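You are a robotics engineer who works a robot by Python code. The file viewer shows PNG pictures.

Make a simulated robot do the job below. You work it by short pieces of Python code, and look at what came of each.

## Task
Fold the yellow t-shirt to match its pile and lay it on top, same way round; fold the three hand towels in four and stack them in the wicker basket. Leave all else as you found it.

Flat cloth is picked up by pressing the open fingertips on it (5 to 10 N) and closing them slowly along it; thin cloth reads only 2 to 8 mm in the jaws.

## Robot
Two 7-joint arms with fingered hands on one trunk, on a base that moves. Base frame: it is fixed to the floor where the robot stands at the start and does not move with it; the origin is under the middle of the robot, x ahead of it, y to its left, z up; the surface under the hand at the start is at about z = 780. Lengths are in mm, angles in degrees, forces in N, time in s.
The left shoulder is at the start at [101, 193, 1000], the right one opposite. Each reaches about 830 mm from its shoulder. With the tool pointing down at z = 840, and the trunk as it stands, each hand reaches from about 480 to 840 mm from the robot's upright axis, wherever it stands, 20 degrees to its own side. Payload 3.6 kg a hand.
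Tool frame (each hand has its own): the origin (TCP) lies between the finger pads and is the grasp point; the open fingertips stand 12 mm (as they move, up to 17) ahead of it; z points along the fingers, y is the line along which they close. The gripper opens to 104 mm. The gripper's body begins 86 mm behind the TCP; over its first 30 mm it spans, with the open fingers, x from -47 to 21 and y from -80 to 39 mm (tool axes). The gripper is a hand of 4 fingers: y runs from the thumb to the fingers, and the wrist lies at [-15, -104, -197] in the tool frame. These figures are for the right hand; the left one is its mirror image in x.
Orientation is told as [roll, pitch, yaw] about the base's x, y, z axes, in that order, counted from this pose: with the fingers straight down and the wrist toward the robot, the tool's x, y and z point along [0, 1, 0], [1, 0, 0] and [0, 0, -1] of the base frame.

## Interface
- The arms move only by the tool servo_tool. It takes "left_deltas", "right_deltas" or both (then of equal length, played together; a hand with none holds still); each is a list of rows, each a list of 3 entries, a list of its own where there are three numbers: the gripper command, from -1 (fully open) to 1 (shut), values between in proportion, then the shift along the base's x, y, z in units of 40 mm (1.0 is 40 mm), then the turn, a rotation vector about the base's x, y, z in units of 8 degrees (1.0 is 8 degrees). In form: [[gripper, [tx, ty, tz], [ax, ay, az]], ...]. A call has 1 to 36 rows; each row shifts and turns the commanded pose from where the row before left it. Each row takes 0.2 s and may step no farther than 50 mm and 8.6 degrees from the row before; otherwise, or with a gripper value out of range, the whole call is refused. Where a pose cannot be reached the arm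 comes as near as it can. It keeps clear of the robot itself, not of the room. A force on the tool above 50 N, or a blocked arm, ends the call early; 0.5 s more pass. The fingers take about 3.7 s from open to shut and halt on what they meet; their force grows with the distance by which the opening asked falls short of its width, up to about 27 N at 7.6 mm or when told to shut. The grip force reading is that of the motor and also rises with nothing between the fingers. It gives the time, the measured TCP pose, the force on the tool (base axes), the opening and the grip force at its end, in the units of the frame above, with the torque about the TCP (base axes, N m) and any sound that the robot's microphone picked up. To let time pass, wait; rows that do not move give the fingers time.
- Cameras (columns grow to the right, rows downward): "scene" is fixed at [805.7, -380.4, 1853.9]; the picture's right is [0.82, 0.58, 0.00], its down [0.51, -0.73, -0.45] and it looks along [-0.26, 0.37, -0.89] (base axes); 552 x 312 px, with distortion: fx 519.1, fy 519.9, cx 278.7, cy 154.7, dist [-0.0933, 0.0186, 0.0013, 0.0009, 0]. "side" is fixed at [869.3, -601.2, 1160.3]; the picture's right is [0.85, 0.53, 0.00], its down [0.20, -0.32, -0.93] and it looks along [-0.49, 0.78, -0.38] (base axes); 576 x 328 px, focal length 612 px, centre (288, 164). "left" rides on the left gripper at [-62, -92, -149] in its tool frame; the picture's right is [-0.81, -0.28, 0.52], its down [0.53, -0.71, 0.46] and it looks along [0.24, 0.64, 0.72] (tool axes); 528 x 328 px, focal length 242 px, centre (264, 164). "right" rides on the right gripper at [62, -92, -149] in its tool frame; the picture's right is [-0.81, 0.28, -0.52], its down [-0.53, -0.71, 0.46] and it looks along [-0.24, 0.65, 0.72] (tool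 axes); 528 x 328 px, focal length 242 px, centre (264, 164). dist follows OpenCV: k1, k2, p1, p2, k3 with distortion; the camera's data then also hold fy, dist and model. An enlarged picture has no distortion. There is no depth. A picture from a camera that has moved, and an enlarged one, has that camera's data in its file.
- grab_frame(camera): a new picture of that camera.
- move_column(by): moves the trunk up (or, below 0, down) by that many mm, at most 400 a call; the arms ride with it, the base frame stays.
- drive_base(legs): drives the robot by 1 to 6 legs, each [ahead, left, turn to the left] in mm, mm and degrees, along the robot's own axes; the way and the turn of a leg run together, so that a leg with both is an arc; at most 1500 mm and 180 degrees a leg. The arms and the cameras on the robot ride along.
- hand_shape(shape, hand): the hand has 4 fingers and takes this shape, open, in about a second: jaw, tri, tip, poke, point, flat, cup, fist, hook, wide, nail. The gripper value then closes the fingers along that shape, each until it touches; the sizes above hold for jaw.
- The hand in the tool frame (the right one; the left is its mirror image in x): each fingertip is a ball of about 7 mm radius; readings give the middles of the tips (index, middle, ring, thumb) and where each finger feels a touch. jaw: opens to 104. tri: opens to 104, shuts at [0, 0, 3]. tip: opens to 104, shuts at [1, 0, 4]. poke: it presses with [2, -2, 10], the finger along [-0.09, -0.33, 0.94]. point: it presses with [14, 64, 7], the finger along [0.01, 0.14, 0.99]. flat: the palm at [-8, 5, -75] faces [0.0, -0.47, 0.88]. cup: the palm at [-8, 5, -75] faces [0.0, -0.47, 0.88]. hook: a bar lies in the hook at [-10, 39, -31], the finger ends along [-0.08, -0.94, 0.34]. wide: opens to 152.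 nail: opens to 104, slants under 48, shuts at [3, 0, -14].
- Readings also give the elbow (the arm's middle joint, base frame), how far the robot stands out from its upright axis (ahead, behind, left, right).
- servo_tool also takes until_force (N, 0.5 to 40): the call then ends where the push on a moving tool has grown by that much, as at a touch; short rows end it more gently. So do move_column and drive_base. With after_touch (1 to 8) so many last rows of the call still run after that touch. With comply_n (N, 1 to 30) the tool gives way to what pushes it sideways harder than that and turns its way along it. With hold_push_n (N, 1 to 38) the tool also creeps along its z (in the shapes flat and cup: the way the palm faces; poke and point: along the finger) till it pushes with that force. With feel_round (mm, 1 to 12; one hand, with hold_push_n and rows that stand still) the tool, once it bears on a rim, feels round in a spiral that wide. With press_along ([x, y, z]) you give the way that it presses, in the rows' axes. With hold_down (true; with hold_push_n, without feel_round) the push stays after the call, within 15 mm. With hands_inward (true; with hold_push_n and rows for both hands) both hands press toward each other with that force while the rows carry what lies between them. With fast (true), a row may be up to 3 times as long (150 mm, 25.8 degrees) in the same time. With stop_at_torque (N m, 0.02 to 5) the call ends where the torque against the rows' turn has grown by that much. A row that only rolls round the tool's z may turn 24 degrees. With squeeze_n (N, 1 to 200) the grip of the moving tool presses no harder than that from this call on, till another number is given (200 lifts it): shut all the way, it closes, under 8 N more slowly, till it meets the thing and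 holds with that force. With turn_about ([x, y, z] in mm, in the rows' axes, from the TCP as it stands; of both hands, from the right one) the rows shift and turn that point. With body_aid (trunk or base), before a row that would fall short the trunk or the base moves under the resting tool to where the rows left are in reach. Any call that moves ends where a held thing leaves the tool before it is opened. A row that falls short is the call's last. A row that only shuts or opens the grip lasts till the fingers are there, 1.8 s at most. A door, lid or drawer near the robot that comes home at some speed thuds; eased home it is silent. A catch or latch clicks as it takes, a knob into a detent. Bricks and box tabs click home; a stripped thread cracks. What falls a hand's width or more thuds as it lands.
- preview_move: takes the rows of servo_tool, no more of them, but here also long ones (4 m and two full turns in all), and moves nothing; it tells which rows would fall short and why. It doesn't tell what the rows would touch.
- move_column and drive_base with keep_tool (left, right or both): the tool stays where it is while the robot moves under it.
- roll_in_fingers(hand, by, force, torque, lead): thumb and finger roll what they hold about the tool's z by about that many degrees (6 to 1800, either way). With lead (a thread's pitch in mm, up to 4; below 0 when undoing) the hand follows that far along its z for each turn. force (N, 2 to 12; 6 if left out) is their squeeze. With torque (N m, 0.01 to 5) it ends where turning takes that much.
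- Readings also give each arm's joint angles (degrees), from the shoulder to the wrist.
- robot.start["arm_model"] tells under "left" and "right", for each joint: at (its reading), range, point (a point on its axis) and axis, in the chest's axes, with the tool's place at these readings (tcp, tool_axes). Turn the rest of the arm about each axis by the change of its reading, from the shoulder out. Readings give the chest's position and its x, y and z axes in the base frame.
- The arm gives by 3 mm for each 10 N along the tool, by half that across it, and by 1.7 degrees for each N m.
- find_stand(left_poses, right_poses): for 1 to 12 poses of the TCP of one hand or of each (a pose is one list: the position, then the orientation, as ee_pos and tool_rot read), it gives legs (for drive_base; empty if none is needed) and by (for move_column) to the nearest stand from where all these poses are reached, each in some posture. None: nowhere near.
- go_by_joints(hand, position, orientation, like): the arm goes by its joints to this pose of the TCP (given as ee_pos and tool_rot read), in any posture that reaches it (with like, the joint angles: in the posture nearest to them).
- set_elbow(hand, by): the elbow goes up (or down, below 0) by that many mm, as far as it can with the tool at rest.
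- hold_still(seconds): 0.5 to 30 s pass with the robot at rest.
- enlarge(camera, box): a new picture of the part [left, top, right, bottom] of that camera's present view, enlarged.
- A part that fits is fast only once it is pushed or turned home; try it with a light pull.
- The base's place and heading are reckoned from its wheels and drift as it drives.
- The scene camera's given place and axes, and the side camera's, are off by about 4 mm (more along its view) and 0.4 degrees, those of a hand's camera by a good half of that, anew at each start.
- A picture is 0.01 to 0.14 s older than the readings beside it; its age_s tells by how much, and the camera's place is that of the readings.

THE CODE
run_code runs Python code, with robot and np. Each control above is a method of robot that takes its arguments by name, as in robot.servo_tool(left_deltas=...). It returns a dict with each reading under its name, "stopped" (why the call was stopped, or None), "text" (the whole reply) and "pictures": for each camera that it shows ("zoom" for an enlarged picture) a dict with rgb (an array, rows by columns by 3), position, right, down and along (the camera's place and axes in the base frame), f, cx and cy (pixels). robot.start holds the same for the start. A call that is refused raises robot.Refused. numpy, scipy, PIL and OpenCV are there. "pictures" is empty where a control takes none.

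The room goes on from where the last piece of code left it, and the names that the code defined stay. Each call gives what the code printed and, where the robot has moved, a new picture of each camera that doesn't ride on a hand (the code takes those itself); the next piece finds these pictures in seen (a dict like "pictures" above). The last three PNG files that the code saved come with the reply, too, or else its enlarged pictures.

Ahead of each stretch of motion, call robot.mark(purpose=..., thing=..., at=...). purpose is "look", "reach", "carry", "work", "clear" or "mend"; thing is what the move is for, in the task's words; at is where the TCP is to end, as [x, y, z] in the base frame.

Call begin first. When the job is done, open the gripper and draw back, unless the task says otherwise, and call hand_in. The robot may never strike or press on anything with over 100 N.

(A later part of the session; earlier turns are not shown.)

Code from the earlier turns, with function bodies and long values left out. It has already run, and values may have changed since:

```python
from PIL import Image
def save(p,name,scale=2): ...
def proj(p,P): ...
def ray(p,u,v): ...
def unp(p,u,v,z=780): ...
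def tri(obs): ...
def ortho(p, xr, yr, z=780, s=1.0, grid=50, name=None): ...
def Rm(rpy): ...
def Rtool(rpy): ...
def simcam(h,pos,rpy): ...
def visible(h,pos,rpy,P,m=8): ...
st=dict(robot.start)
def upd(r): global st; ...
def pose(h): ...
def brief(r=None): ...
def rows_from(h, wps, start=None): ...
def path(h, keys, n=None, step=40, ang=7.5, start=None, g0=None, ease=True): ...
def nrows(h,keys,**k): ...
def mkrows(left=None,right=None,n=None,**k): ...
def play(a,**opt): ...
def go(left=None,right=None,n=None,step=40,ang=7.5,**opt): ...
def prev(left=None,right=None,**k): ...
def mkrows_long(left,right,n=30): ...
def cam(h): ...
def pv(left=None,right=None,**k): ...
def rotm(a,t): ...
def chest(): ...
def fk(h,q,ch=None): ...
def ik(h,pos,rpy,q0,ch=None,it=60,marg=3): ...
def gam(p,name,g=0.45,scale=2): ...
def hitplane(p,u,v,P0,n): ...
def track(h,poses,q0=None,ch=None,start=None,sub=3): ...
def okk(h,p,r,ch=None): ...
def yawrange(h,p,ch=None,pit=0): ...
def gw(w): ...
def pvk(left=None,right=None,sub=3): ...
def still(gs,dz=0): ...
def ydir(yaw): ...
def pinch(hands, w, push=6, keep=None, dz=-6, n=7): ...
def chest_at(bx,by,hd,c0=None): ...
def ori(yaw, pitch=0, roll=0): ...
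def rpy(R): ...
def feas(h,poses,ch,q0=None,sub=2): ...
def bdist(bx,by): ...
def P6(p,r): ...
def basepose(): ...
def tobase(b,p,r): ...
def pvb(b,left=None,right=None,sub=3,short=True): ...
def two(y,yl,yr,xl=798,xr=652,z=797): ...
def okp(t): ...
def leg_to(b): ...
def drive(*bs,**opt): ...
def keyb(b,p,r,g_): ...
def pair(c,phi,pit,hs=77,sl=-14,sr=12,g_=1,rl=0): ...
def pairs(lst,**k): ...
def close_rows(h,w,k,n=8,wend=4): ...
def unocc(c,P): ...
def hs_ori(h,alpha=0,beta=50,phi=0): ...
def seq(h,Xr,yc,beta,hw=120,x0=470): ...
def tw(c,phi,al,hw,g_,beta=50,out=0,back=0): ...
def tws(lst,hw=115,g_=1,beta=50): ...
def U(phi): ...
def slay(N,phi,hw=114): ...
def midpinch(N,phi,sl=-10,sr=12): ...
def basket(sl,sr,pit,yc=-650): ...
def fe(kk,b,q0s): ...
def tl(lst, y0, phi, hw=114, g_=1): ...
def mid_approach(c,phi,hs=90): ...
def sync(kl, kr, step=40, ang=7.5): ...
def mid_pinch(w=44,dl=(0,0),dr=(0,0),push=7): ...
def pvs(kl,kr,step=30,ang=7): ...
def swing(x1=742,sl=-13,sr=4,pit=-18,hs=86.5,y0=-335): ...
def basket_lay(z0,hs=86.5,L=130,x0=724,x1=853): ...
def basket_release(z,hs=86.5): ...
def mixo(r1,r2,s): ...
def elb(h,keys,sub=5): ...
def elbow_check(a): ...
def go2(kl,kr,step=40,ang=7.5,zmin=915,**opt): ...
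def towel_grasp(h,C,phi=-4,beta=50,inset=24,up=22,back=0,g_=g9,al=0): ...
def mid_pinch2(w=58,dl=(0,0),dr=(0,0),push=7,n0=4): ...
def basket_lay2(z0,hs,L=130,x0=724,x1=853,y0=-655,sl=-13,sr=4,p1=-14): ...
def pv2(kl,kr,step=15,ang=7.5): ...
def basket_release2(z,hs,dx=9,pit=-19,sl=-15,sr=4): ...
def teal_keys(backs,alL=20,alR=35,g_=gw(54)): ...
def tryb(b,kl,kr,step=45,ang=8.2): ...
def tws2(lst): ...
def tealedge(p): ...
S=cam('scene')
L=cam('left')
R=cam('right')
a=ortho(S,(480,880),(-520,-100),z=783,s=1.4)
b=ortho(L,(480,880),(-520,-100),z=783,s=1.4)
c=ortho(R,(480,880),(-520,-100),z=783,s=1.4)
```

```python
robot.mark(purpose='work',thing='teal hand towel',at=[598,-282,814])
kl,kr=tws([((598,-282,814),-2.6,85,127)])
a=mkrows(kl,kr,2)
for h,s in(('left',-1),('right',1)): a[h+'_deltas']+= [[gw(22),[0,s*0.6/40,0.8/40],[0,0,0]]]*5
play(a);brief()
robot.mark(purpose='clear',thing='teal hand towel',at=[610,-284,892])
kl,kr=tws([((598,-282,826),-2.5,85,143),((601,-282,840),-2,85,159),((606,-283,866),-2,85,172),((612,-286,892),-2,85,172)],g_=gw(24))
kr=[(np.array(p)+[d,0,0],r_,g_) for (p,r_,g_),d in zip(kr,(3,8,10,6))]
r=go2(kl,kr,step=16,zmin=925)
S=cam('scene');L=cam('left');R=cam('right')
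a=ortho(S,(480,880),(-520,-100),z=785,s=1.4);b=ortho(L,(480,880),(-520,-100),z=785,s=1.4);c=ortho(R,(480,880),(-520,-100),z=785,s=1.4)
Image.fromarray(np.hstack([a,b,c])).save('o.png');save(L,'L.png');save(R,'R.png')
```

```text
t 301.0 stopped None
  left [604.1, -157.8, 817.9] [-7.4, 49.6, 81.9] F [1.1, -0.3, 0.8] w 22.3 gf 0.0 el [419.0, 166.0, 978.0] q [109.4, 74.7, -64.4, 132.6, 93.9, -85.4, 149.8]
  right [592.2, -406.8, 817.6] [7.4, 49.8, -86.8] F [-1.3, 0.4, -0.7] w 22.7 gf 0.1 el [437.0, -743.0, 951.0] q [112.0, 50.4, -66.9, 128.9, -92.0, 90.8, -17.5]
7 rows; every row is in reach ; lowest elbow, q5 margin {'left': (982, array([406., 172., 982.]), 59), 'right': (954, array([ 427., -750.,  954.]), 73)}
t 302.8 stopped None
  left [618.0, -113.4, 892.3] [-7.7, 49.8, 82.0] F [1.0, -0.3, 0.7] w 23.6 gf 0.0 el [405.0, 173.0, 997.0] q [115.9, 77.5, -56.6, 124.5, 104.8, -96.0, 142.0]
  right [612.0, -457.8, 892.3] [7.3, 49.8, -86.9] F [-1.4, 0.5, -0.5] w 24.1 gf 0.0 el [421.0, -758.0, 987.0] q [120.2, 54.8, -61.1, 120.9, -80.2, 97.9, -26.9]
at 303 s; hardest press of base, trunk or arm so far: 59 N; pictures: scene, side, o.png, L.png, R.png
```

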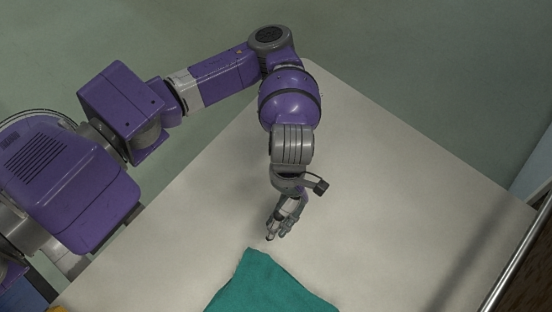

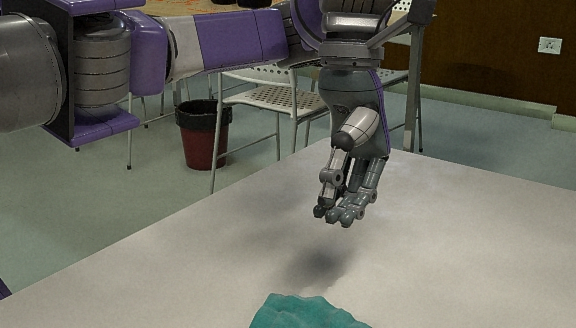

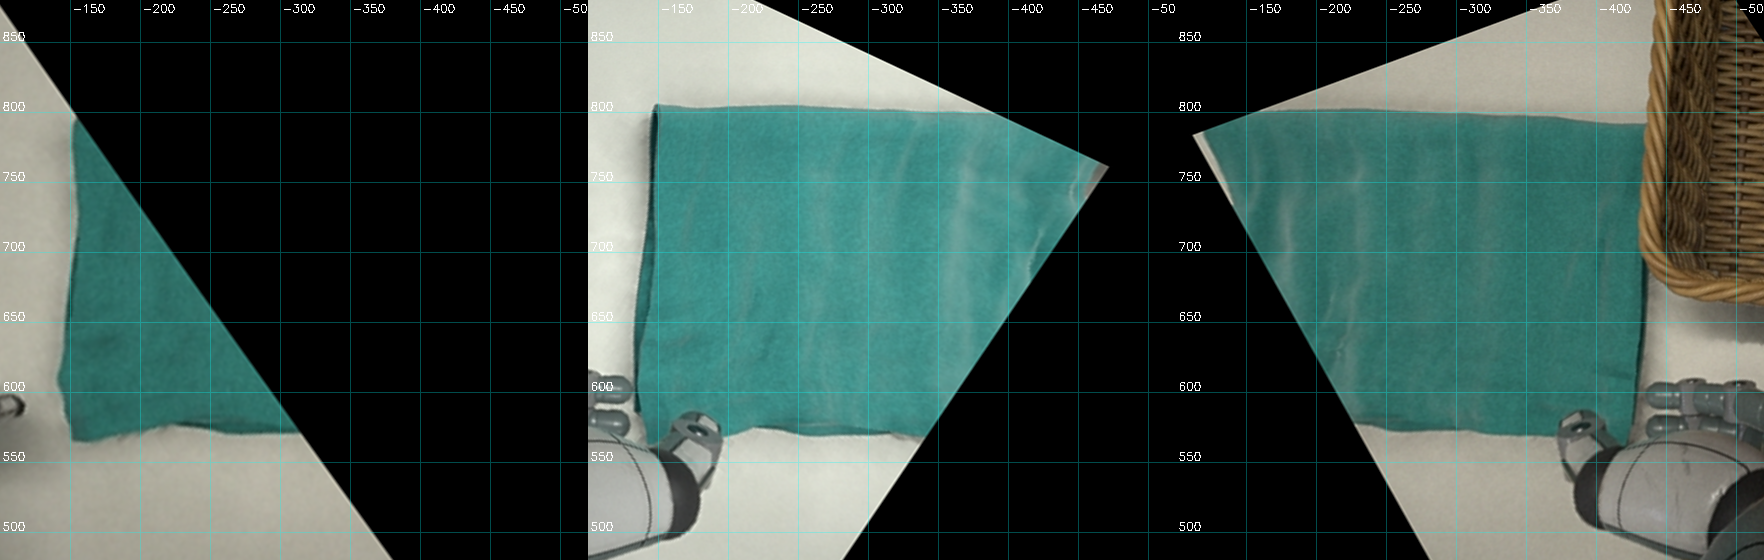

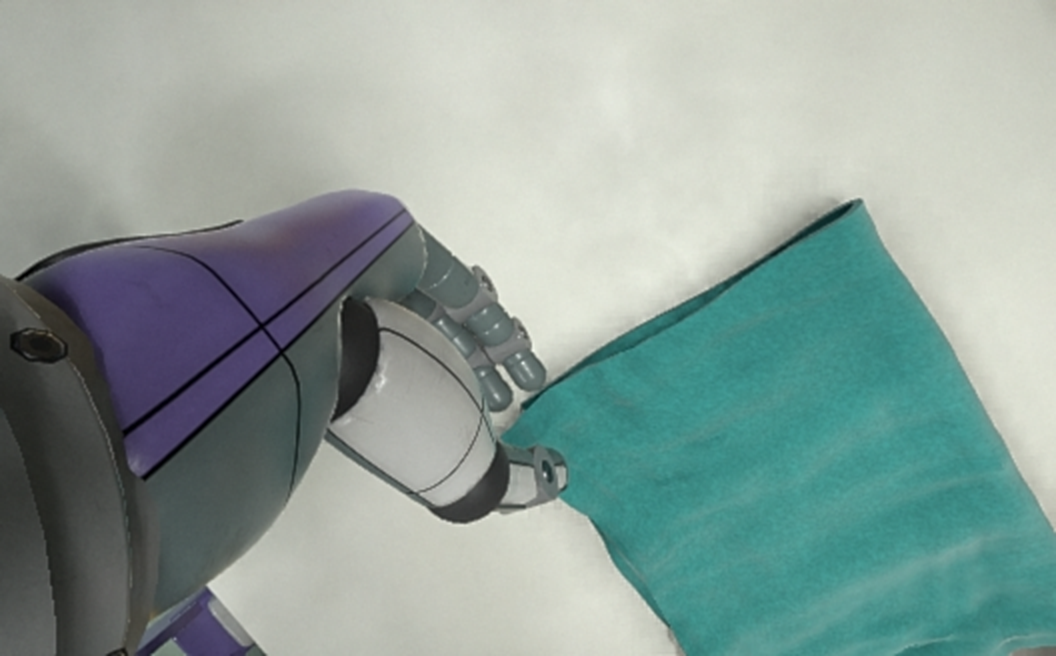

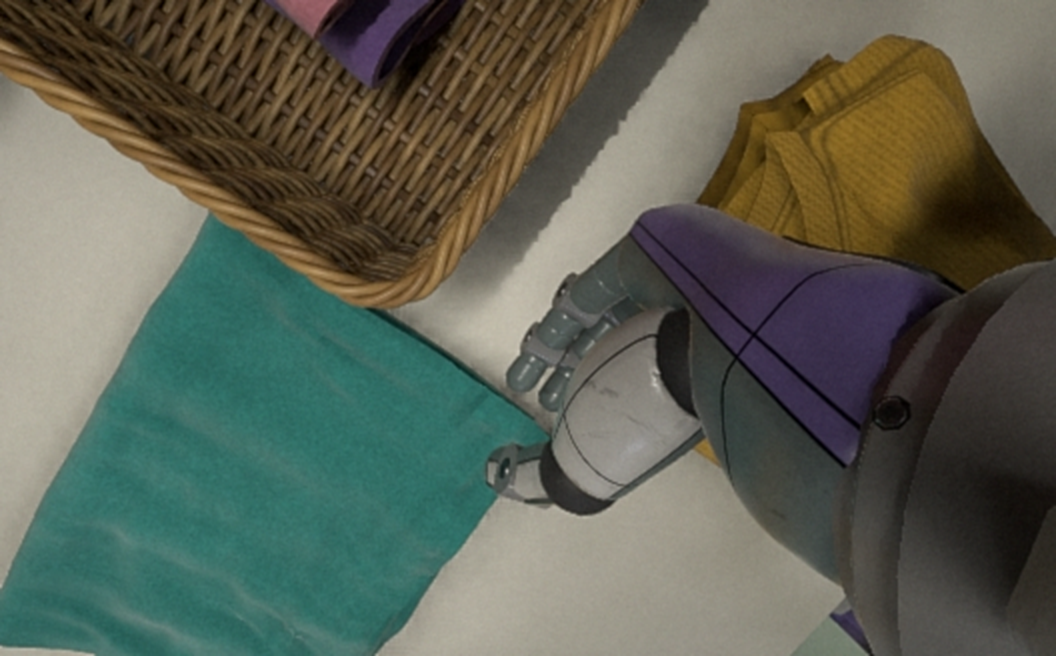

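```python
g11=gw(58)
robot.mark(purpose='reach',thing='teal hand towel',at=[690,-289,803])
kl,kr=mid_approach((690,-289),-93.5,hs=81)
kl[-1]=(kl[-1][0]-[0,0,2],)+tuple(kl[-1][1:]);kr[-1]=(kr[-1][0]-[0,0,2],)+tuple(kr[-1][1:])
r=go2(kl,kr,ang=8)
S=cam('scene');L=cam('left');R=cam('right')
b=ortho(L,(480,880),(-520,-100),z=785,s=1.4);c=ortho(R,(480,880),(-520,-100),z=785,s=1.4)
Image.fromarray(np.hstack([b,c])).save('o.png');save(L,'L.png');save(R,'R.png')
```

```text
27 rows; every row is in reach ; lowest elbow, q5 margin {'left': (935, array([578., -30., 935.]), 62), 'right': (989, array([ 426., -755.,  989.]), 82)}
t 308.8 stopped None
  left [770.4, -295.2, 802.7] [0.0, 0.2, -101.4] F [0.2, -0.5, -0.1] w 57.3 gf 0.1 el [578.0, -28.0, 939.0] q [113.0, 26.6, -61.8, 68.8, 100.5, -84.5, -56.9]
  right [609.0, -284.0, 803.0] [0.0, -0.2, -83.2] F [-0.9, 0.0, -0.1] w 56.8 gf 0.1 el [551.0, -463.0, 1061.0] q [140.5, -7.1, -102.0, 90.9, -82.2, 113.4, -7.7]
at 309 s; hardest press of base, trunk or arm so far: 59 N; pictures: scene, side, o.png, L.png, R.png
```

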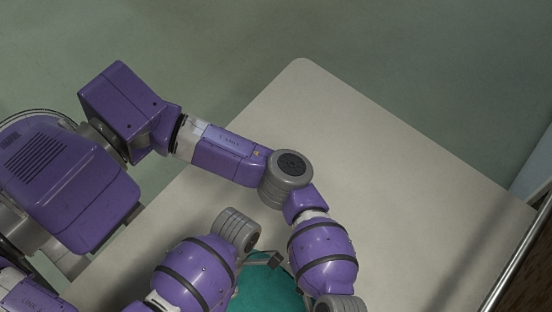

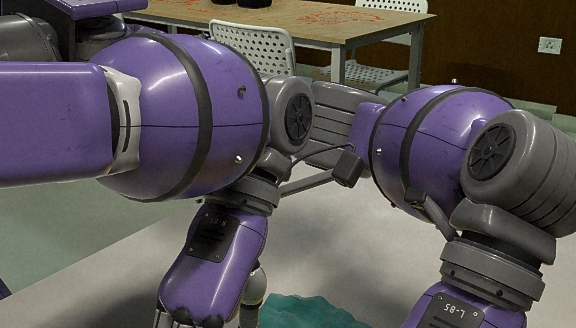

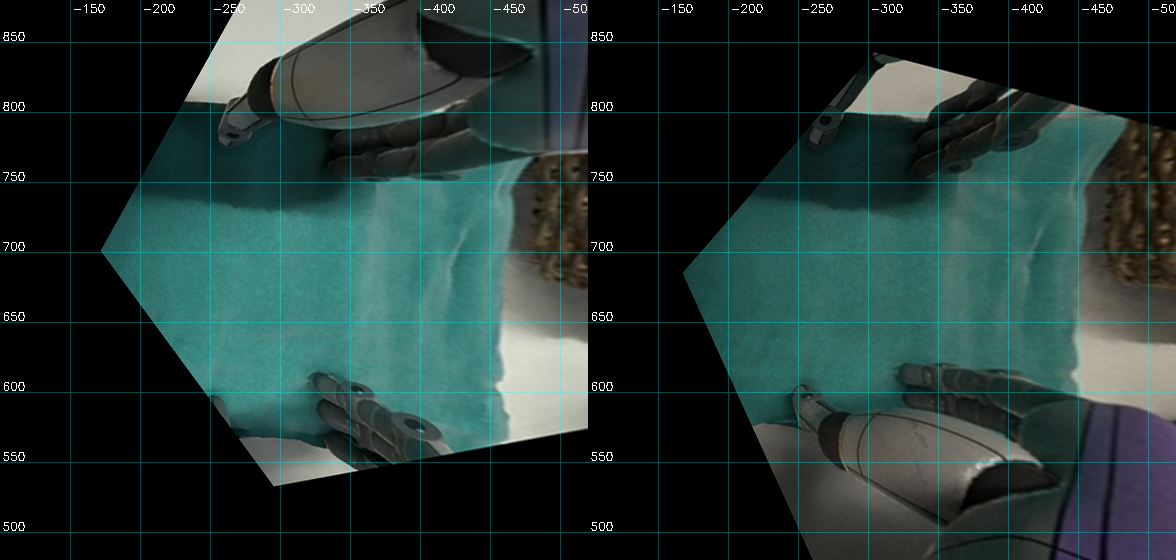

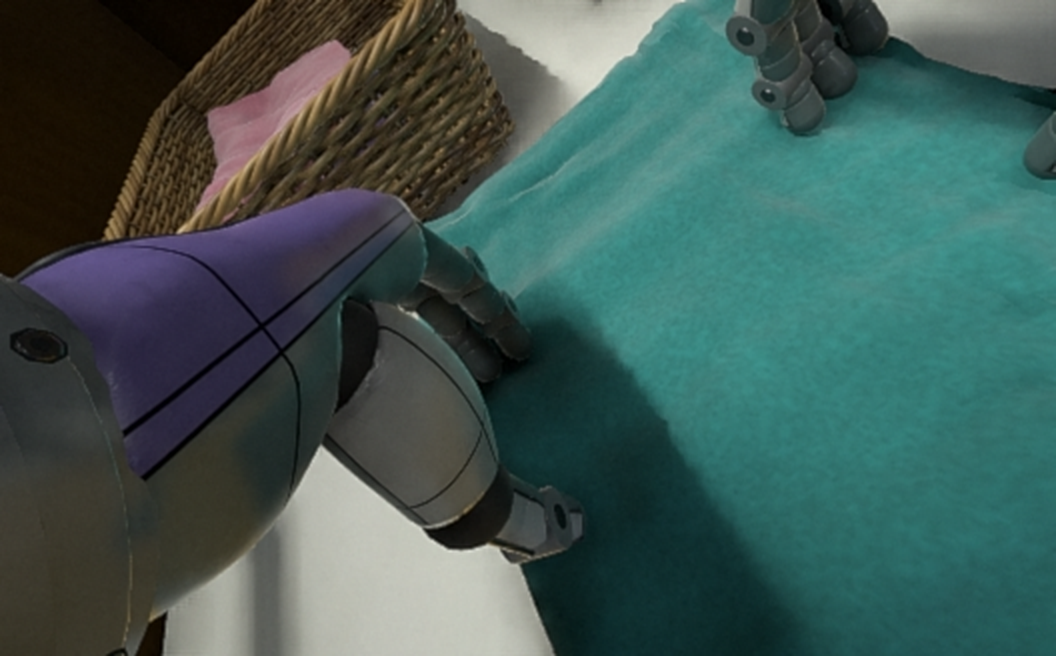

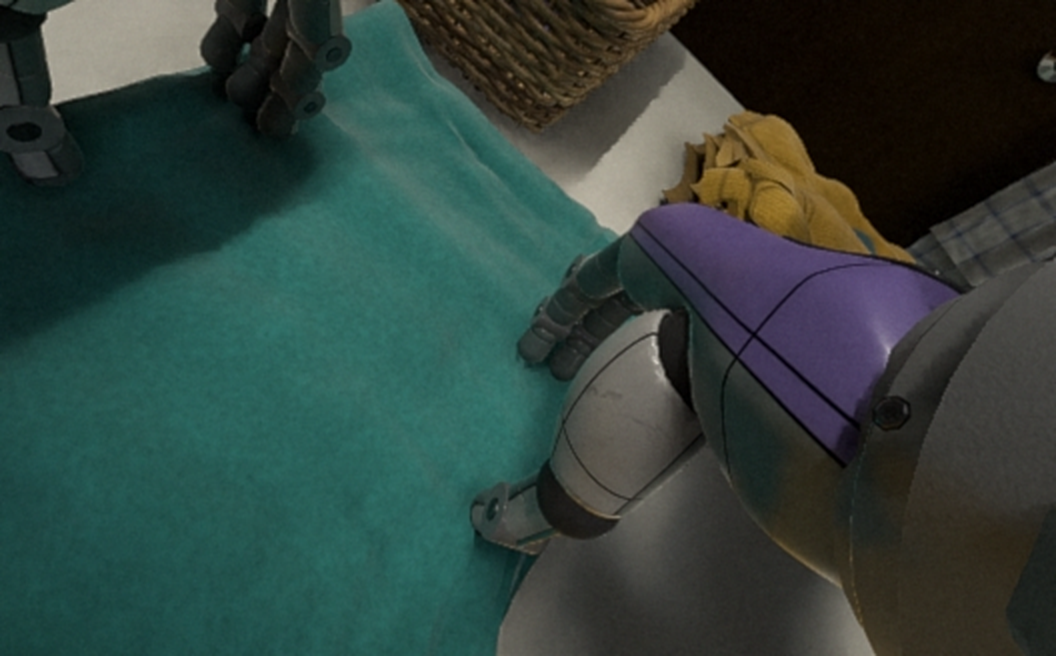

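```python
robot.mark(purpose='reach',thing='teal hand towel',at=[690,-289,796])
a={}
for h in('left','right'):
    a[h+'_deltas']=[[gw(58),[0,0,-1/40],[0,0,0]]]*2+still([gw(58)]*4)+still(list(np.linspace(gw(58),gw(4),11)[1:])+[1,1,1])
play(a,hold_push_n=7);brief();print(st['left_fingertips'],st['right_fingertips'])
L=cam('left');R=cam('right');save(L,'L.png');save(R,'R.png')
```

```text
t 314.4 stopped None
  left [770.3, -296.1, 796.7] [0.3, -0.2, -101.4] F [-0.7, -1.6, 6.8] w 13.2 gf 26.7 el [577.0, -28.0, 935.0] q [112.2, 26.7, -61.7, 68.9, 100.3, -83.7, -57.5]
  right [609.2, -283.8, 796.3] [0.2, -0.3, -83.3] F [-0.6, -1.2, 7.4] w 9.8 gf 26.5 el [551.0, -462.0, 1057.0] q [139.8, -7.3, -102.6, 90.8, -82.9, 113.0, -7.4]
[[-7.3, 13.9, 3.9], [11.0, 13.1, 2.5], [28.1, 10.8, 1.0], [-2.2, -4.5, 0.2]] [[6.7, 13.5, 4.5], [-10.5, 13.5, 2.6], [-27.2, 8.4, -0.2], [1.0, -4.1, -0.1]]
at 315 s; hardest press of base, trunk or arm so far: 59 N; pictures: scene, side, L.png, R.png
```

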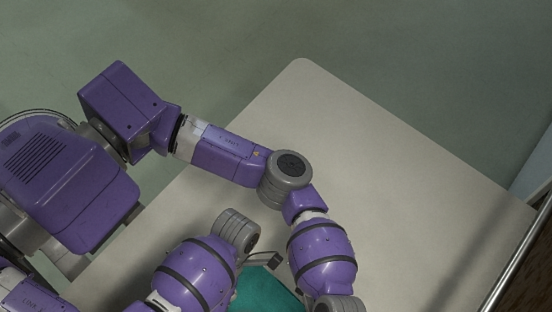

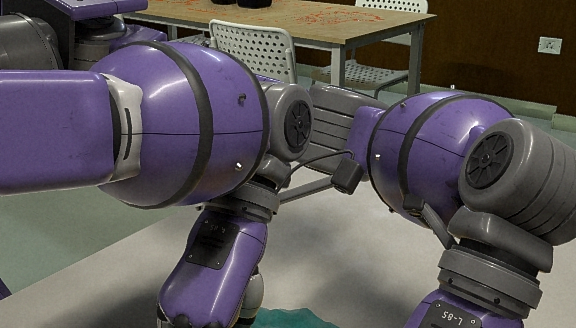

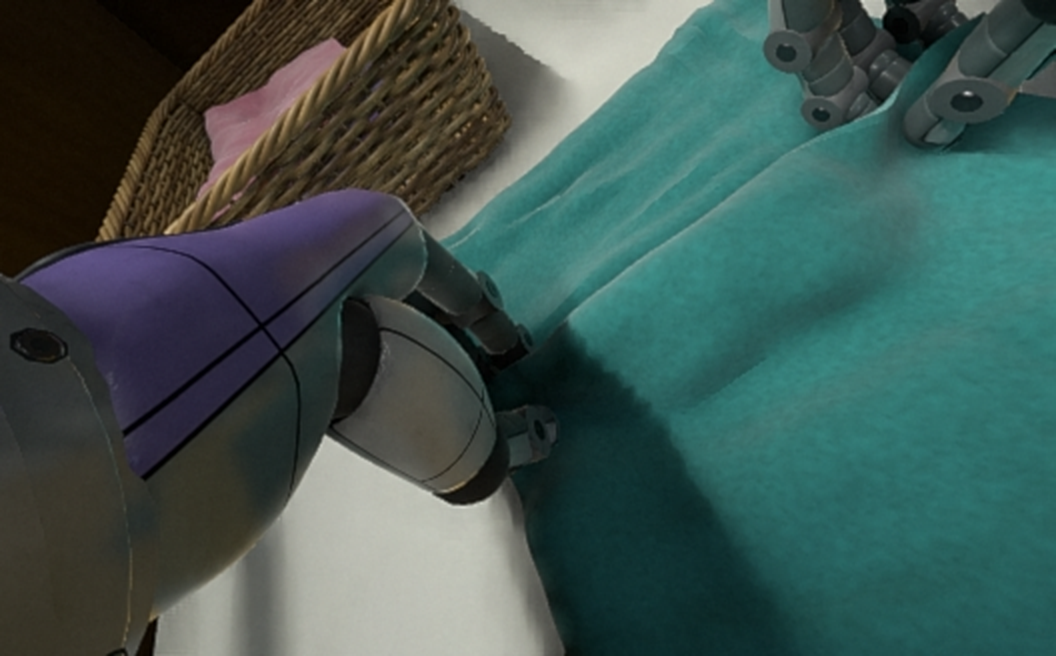

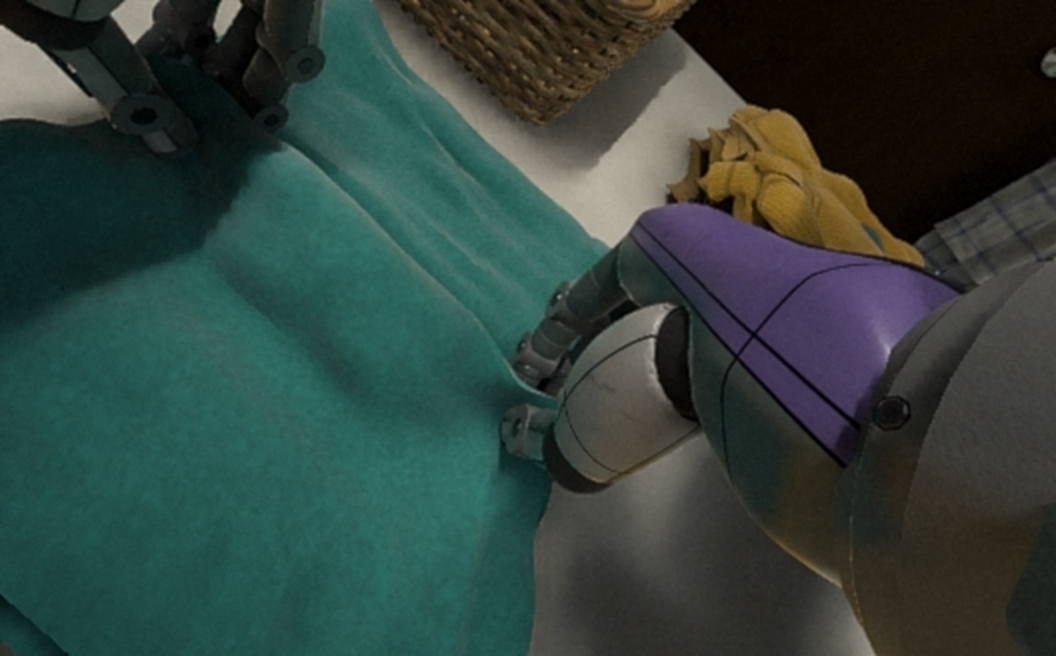

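```python
robot.mark(purpose='work',thing='teal hand towel',at=[692,-303,865])
HS=80.3
r=go2(*pairs([((690,-290,820),-94,0),((692,-303,865),-92,-3)],hs=HS,sl=-7.5,sr=10.5),step=14)
L=cam('left');R=cam('right');save(L,'L.png');save(R,'R.png')
```

```text
6 rows; every row is in reach ; lowest elbow, q5 margin {'left': (941, array([578., -28., 941.]), 61), 'right': (1063, array([ 550., -463., 1063.]), 82)}
t 316.2 stopped None
  left [772.9, -304.2, 860.2] [-0.5, -2.6, -99.8] F [-0.2, -0.4, -0.1] w 9.6 gf 27.1 el [584.0, -36.0, 963.0] q [117.6, 25.0, -58.7, 66.7, 103.0, -87.7, -53.1]
  right [611.3, -300.5, 861.9] [-0.4, -2.8, -81.6] F [-0.9, -0.2, -0.3] w 4.4 gf 26.8 el [537.0, -470.0, 1111.0] q [150.1, -5.5, -101.8, 91.8, -75.8, 115.4, -12.9]
at 316 s; hardest press of base, trunk or arm so far: 59 N; pictures: scene, side, L.png, R.png
```

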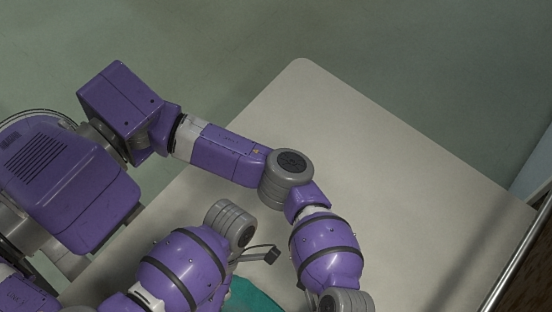

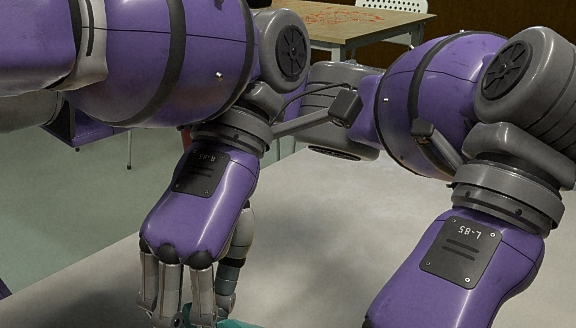

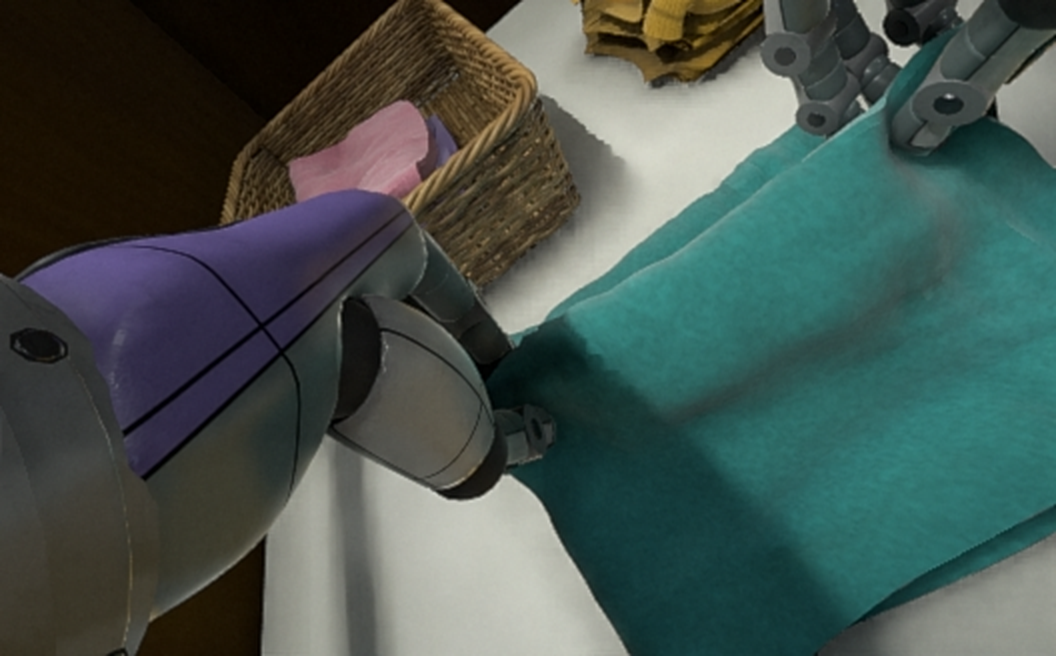

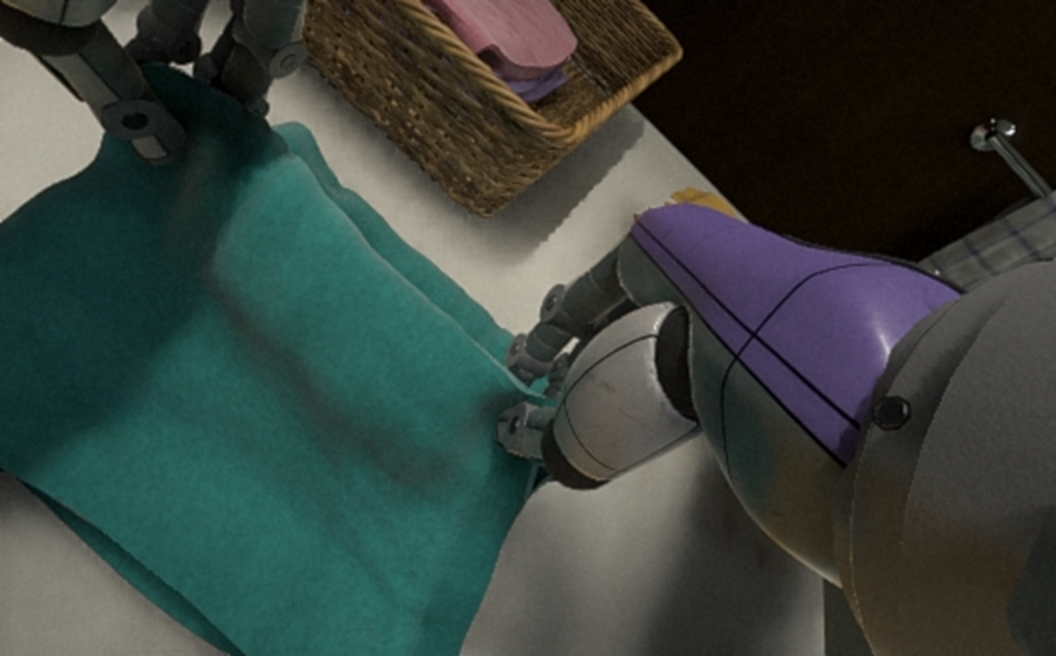

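```python
robot.mark(purpose='carry',thing='teal hand towel',at=[748,-652,1012])
HS=80
kl,kr=swing(hs=HS,y0=-322)
kl[-1]=(kl[-1][0]+[0,0,12],)+tuple(kl[-1][1:]);kr[-1]=(kr[-1][0]+[0,0,12],)+tuple(kr[-1][1:])
r=go2(kl,kr,step=24,ang=6)
D=cam('side');L=cam('left');R=cam('right');save(L,'L.png');save(R,'R.png')
```

```text
25 rows; every row is in reach ; lowest elbow, q5 margin {'left': (976, array([588., -44., 976.]), 61), 'right': (1059, array([ 319., -798., 1059.]), 55)}
t 321.9 stopped None
  left [753.5, -572.2, 1011.3] [0.0, -18.3, -16.6] F [0.0, -0.4, -0.8] w 8.1 gf 27.2 el [553.0, -233.0, 1109.0] q [148.8, -11.3, -84.1, 66.0, 56.7, -78.7, 69.8]
  right [742.5, -731.5, 1012.0] [-0.2, -18.0, 0.4] F [-0.7, -0.2, -0.5] w 3.4 gf 27.1 el [329.0, -799.0, 1037.0] q [143.9, 73.0, -78.6, 94.5, -98.9, 63.4, -162.3]
at 323 s; hardest press of base, trunk or arm so far: 59 N; pictures: scene, side, L.png, R.png
```

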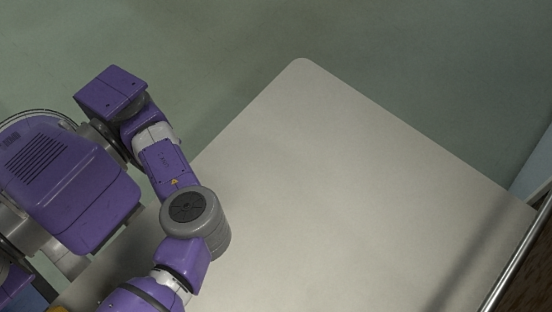

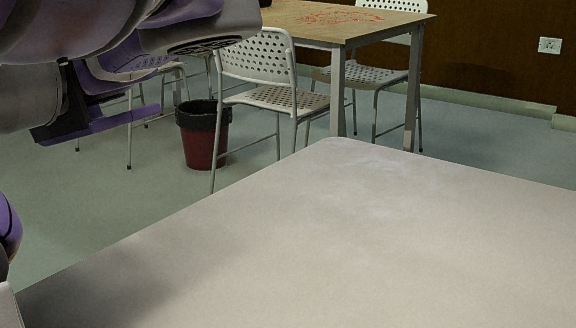

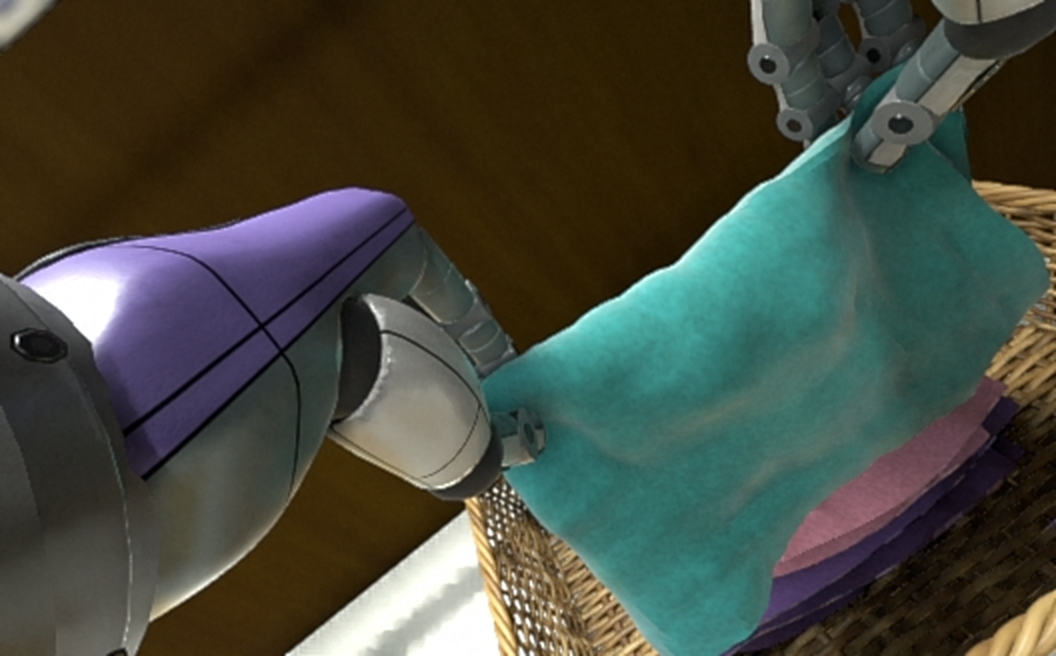

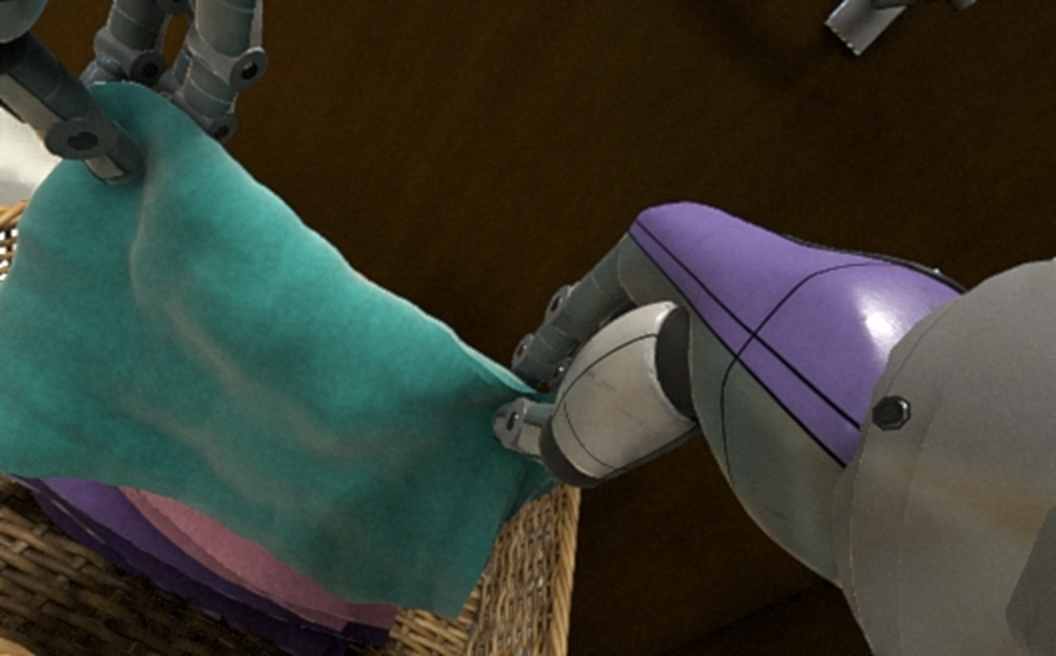

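```python
print(tri([(L,1049/2,270/2),(R,459/2,616/2)]))
print(tri([(L,775/2,575/2),(R,130/2,484/2)]))
print(tri([(L,880/2,458/2),(R,270/2,548/2)]))
print('pinkNR',tri([(L,1004/2,385/2),(R,399/2,606/2)]))
def lay3(z0,z1,hs,L=128,x0=720,x1=850,y0=-651,sl=-14,sr=4,p=-18):
    def c(x,z): return (x,y0-(x-724)*0.07,z)
    return pairs([(c(x0,z0+L+8),-4,p),(c(x0+28,z0+L-8),-4,p),(c((x0+28+x1)/2,(z0+L-8+z1)/2),-4,p),(c(x1,z1),-4,p)],hs=hs,sl=sl,sr=sr)
kl,kr=lay3(828,866,HS);print(pv2(kl,kr))
```

```text
(array([ 712. , -761.9,  927.8]), [1.1856318789921723, 1.1856318789922666])
(array([ 751.4, -606.1,  823. ]), [3.9624947508760506, 3.9624947508760684])
(array([ 737.9, -683.5,  859. ]), [0.06627835892682216, 0.06627835892677338])
pinkNR (array([ 740.8, -762. ,  839.5]), [6.3926486934906865, 6.392648693490884])
('every row is in reach', {'left': (1018, array([ 557., -269., 1018.]), 99), 'right': (1002, array([ 396., -775., 1002.]), 59)})
at 324 s; hardest press of base, trunk or arm so far: 59 N; pictures: scene, side
```

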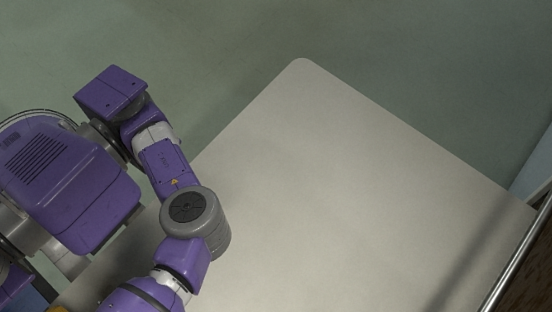

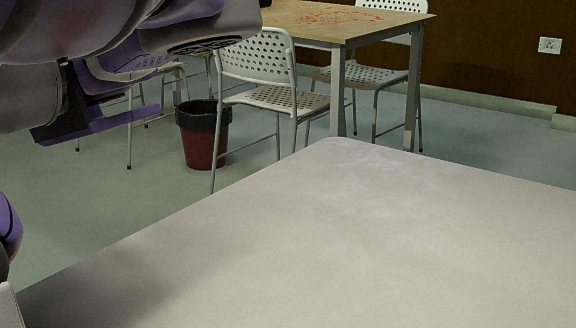

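```python
robot.mark(purpose='carry',thing='teal hand towel',at=[852,-660,866])
kl,kr=lay3(830,866,HS,L=132,x0=720,x1=852)
r=go2(kl,kr,step=15)
L=cam('left');R=cam('right');save(L,'L.png');save(R,'R.png')
b=ortho(L,(650,950),(-880,-460),z=850,s=1.6);c=ortho(R,(650,950),(-880,-460),z=850,s=1.6)
Image.fromarray(np.hstack([b,c])).save('o.png')
```

```text
16 rows; every row is in reach ; lowest elbow, q5 margin {'left': (1018, array([ 556., -271., 1018.]), 99), 'right': (1002, array([ 398., -773., 1002.]), 59)}
t 327.4 stopped None
  left [857.0, -580.0, 866.4] [0.0, -18.2, -18.1] F [-0.5, -0.4, -0.9] w 8.0 gf 27.1 el [557.0, -270.0, 1014.0] q [131.1, -18.3, -91.1, 40.0, 48.0, -55.9, 60.3]
  right [845.7, -739.6, 866.2] [0.2, -17.8, 0.2] F [-1.5, 0.0, -0.4] w 3.4 gf 27.2 el [398.0, -773.0, 1002.0] q [128.3, 60.6, -86.2, 75.6, -102.2, 40.1, -165.9]
at 328 s; hardest press of base, trunk or arm so far: 59 N; pictures: scene, side, L.png, R.png, o.png
```

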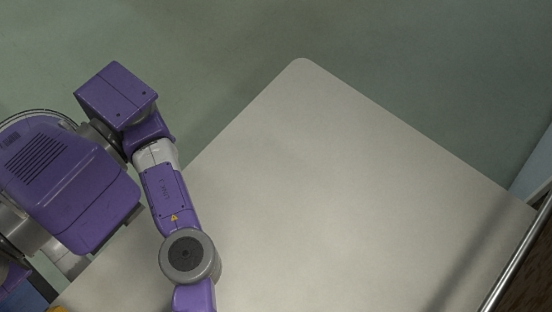

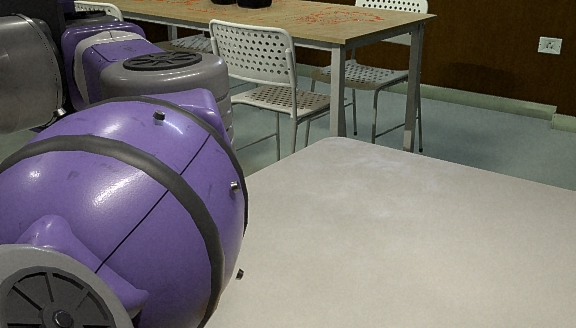

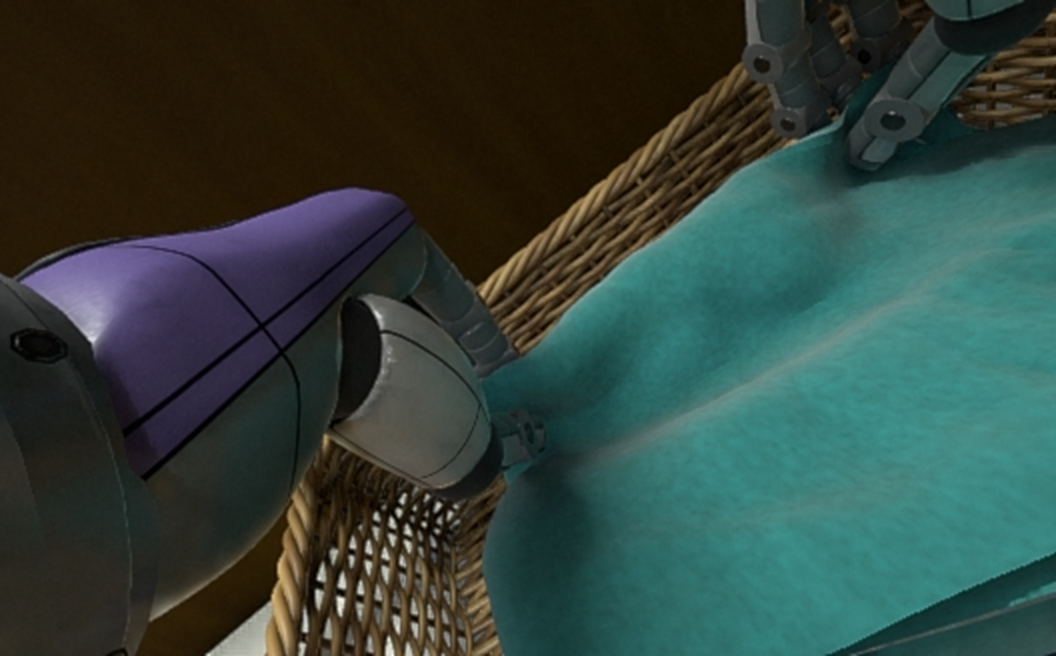

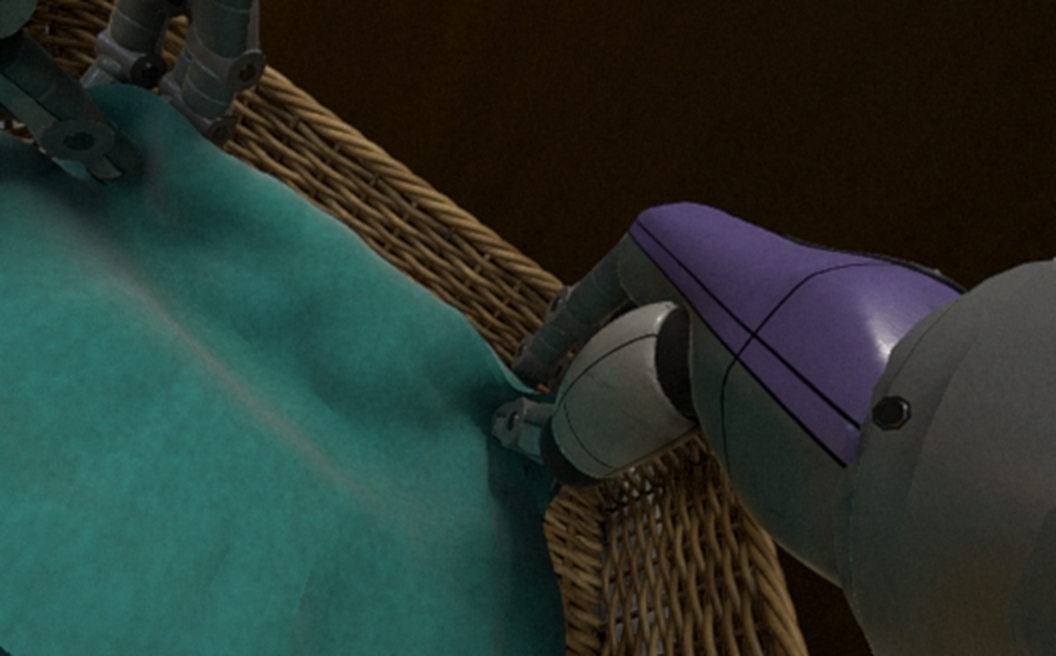

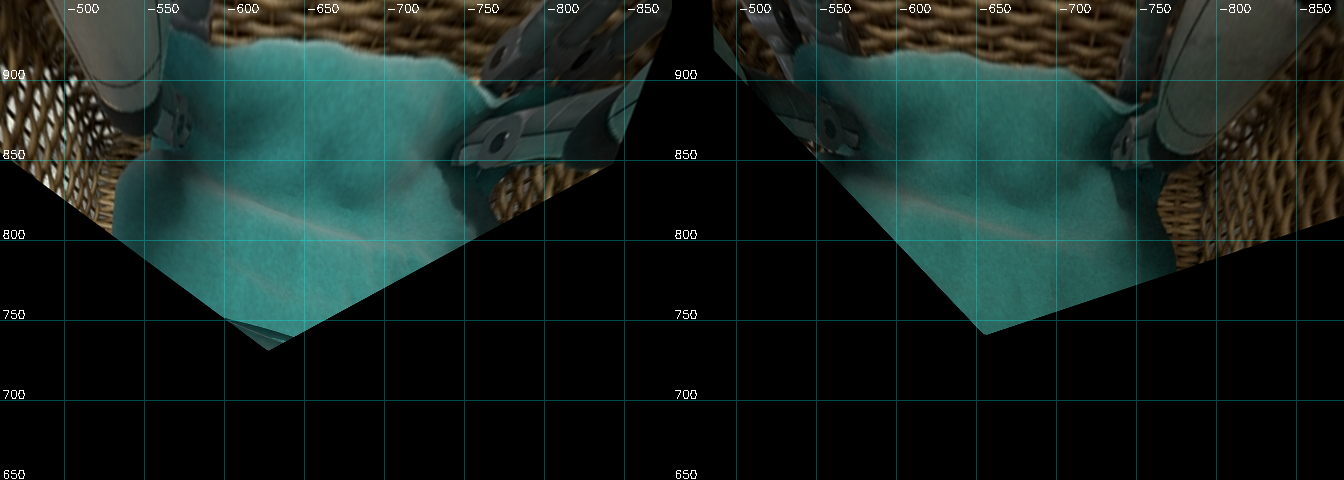

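```python
robot.mark(purpose='carry',thing='teal hand towel',at=[857,-660,858])
k1=pairs([((857,-660,858),-4,-18.5)],hs=HS,sl=-14.5,sr=4)
a=mkrows(k1[0],k1[1],2)
for h in('left','right'): a[h+'_deltas']+=[[gw(26),[0,0,2/40],[0,0,0]]]*4
t=robot.preview_move(**a)['text'];print(t[:60])
if okp(t):
    play(a);brief()
    robot.mark(purpose='clear',thing='teal hand towel',at=[725,-650,985])
    kl,kr=pairs([((850,-660,918),-4,-16),((725,-650,985),-4,-4,dict(hs=88))],hs=HS+3,sl=-15,sr=3,g_=gw(36))
    go2(kl,kr,step=30)
L=cam('left');R=cam('right');save(L,'L.png');save(R,'R.png')
b=ortho(L,(650,950),(-880,-460),z=845,s=1.8);c=ortho(R,(650,950),(-880,-460),z=845,s=1.8)
Image.fromarray(np.hstack([b,c])).save('o.png')
```

```text
every row is in reach
left fingertips at the last pose, as n
t 329.2 stopped None
  left [862.9, -580.3, 866.2] [0.0, -18.3, -18.6] F [-0.2, -0.4, -0.6] w 29.6 gf 16.0 el [554.0, -274.0, 1013.0] q [130.7, -19.3, -90.3, 36.9, 48.5, -54.3, 57.7]
  right [852.2, -739.6, 866.0] [0.1, -18.6, -0.3] F [-0.5, -0.3, -0.2] w 31.0 gf 0.1 el [402.0, -771.0, 1001.0] q [128.0, 59.7, -86.1, 74.6, -103.3, 39.3, -165.0]
7 rows; every row is in reach ; lowest elbow, q5 margin {'left': (1029, array([ 551., -277., 1029.]), 99), 'right': (1013, array([ 405., -769., 1013.]), 63)}
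t 331.5 stopped None
  left [731.3, -562.2, 984.9] [0.2, -4.1, -18.9] F [0.2, -0.6, -0.2] w 35.8 gf 0.0 el [551.0, -238.0, 1110.0] q [149.2, -12.2, -84.3, 59.9, 71.7, -80.8, 61.0]
  right [718.2, -737.8, 984.7] [-0.1, -4.3, -1.0] F [-1.0, -0.3, -0.1] w 35.8 gf 0.0 el [344.0, -794.0, 1044.0] q [145.3, 69.9, -80.1, 89.6, -95.2, 76.3, -164.3]
at 332 s; hardest press of base, trunk or arm so far: 59 N; pictures: scene, side, L.png, R.png, o.png
```

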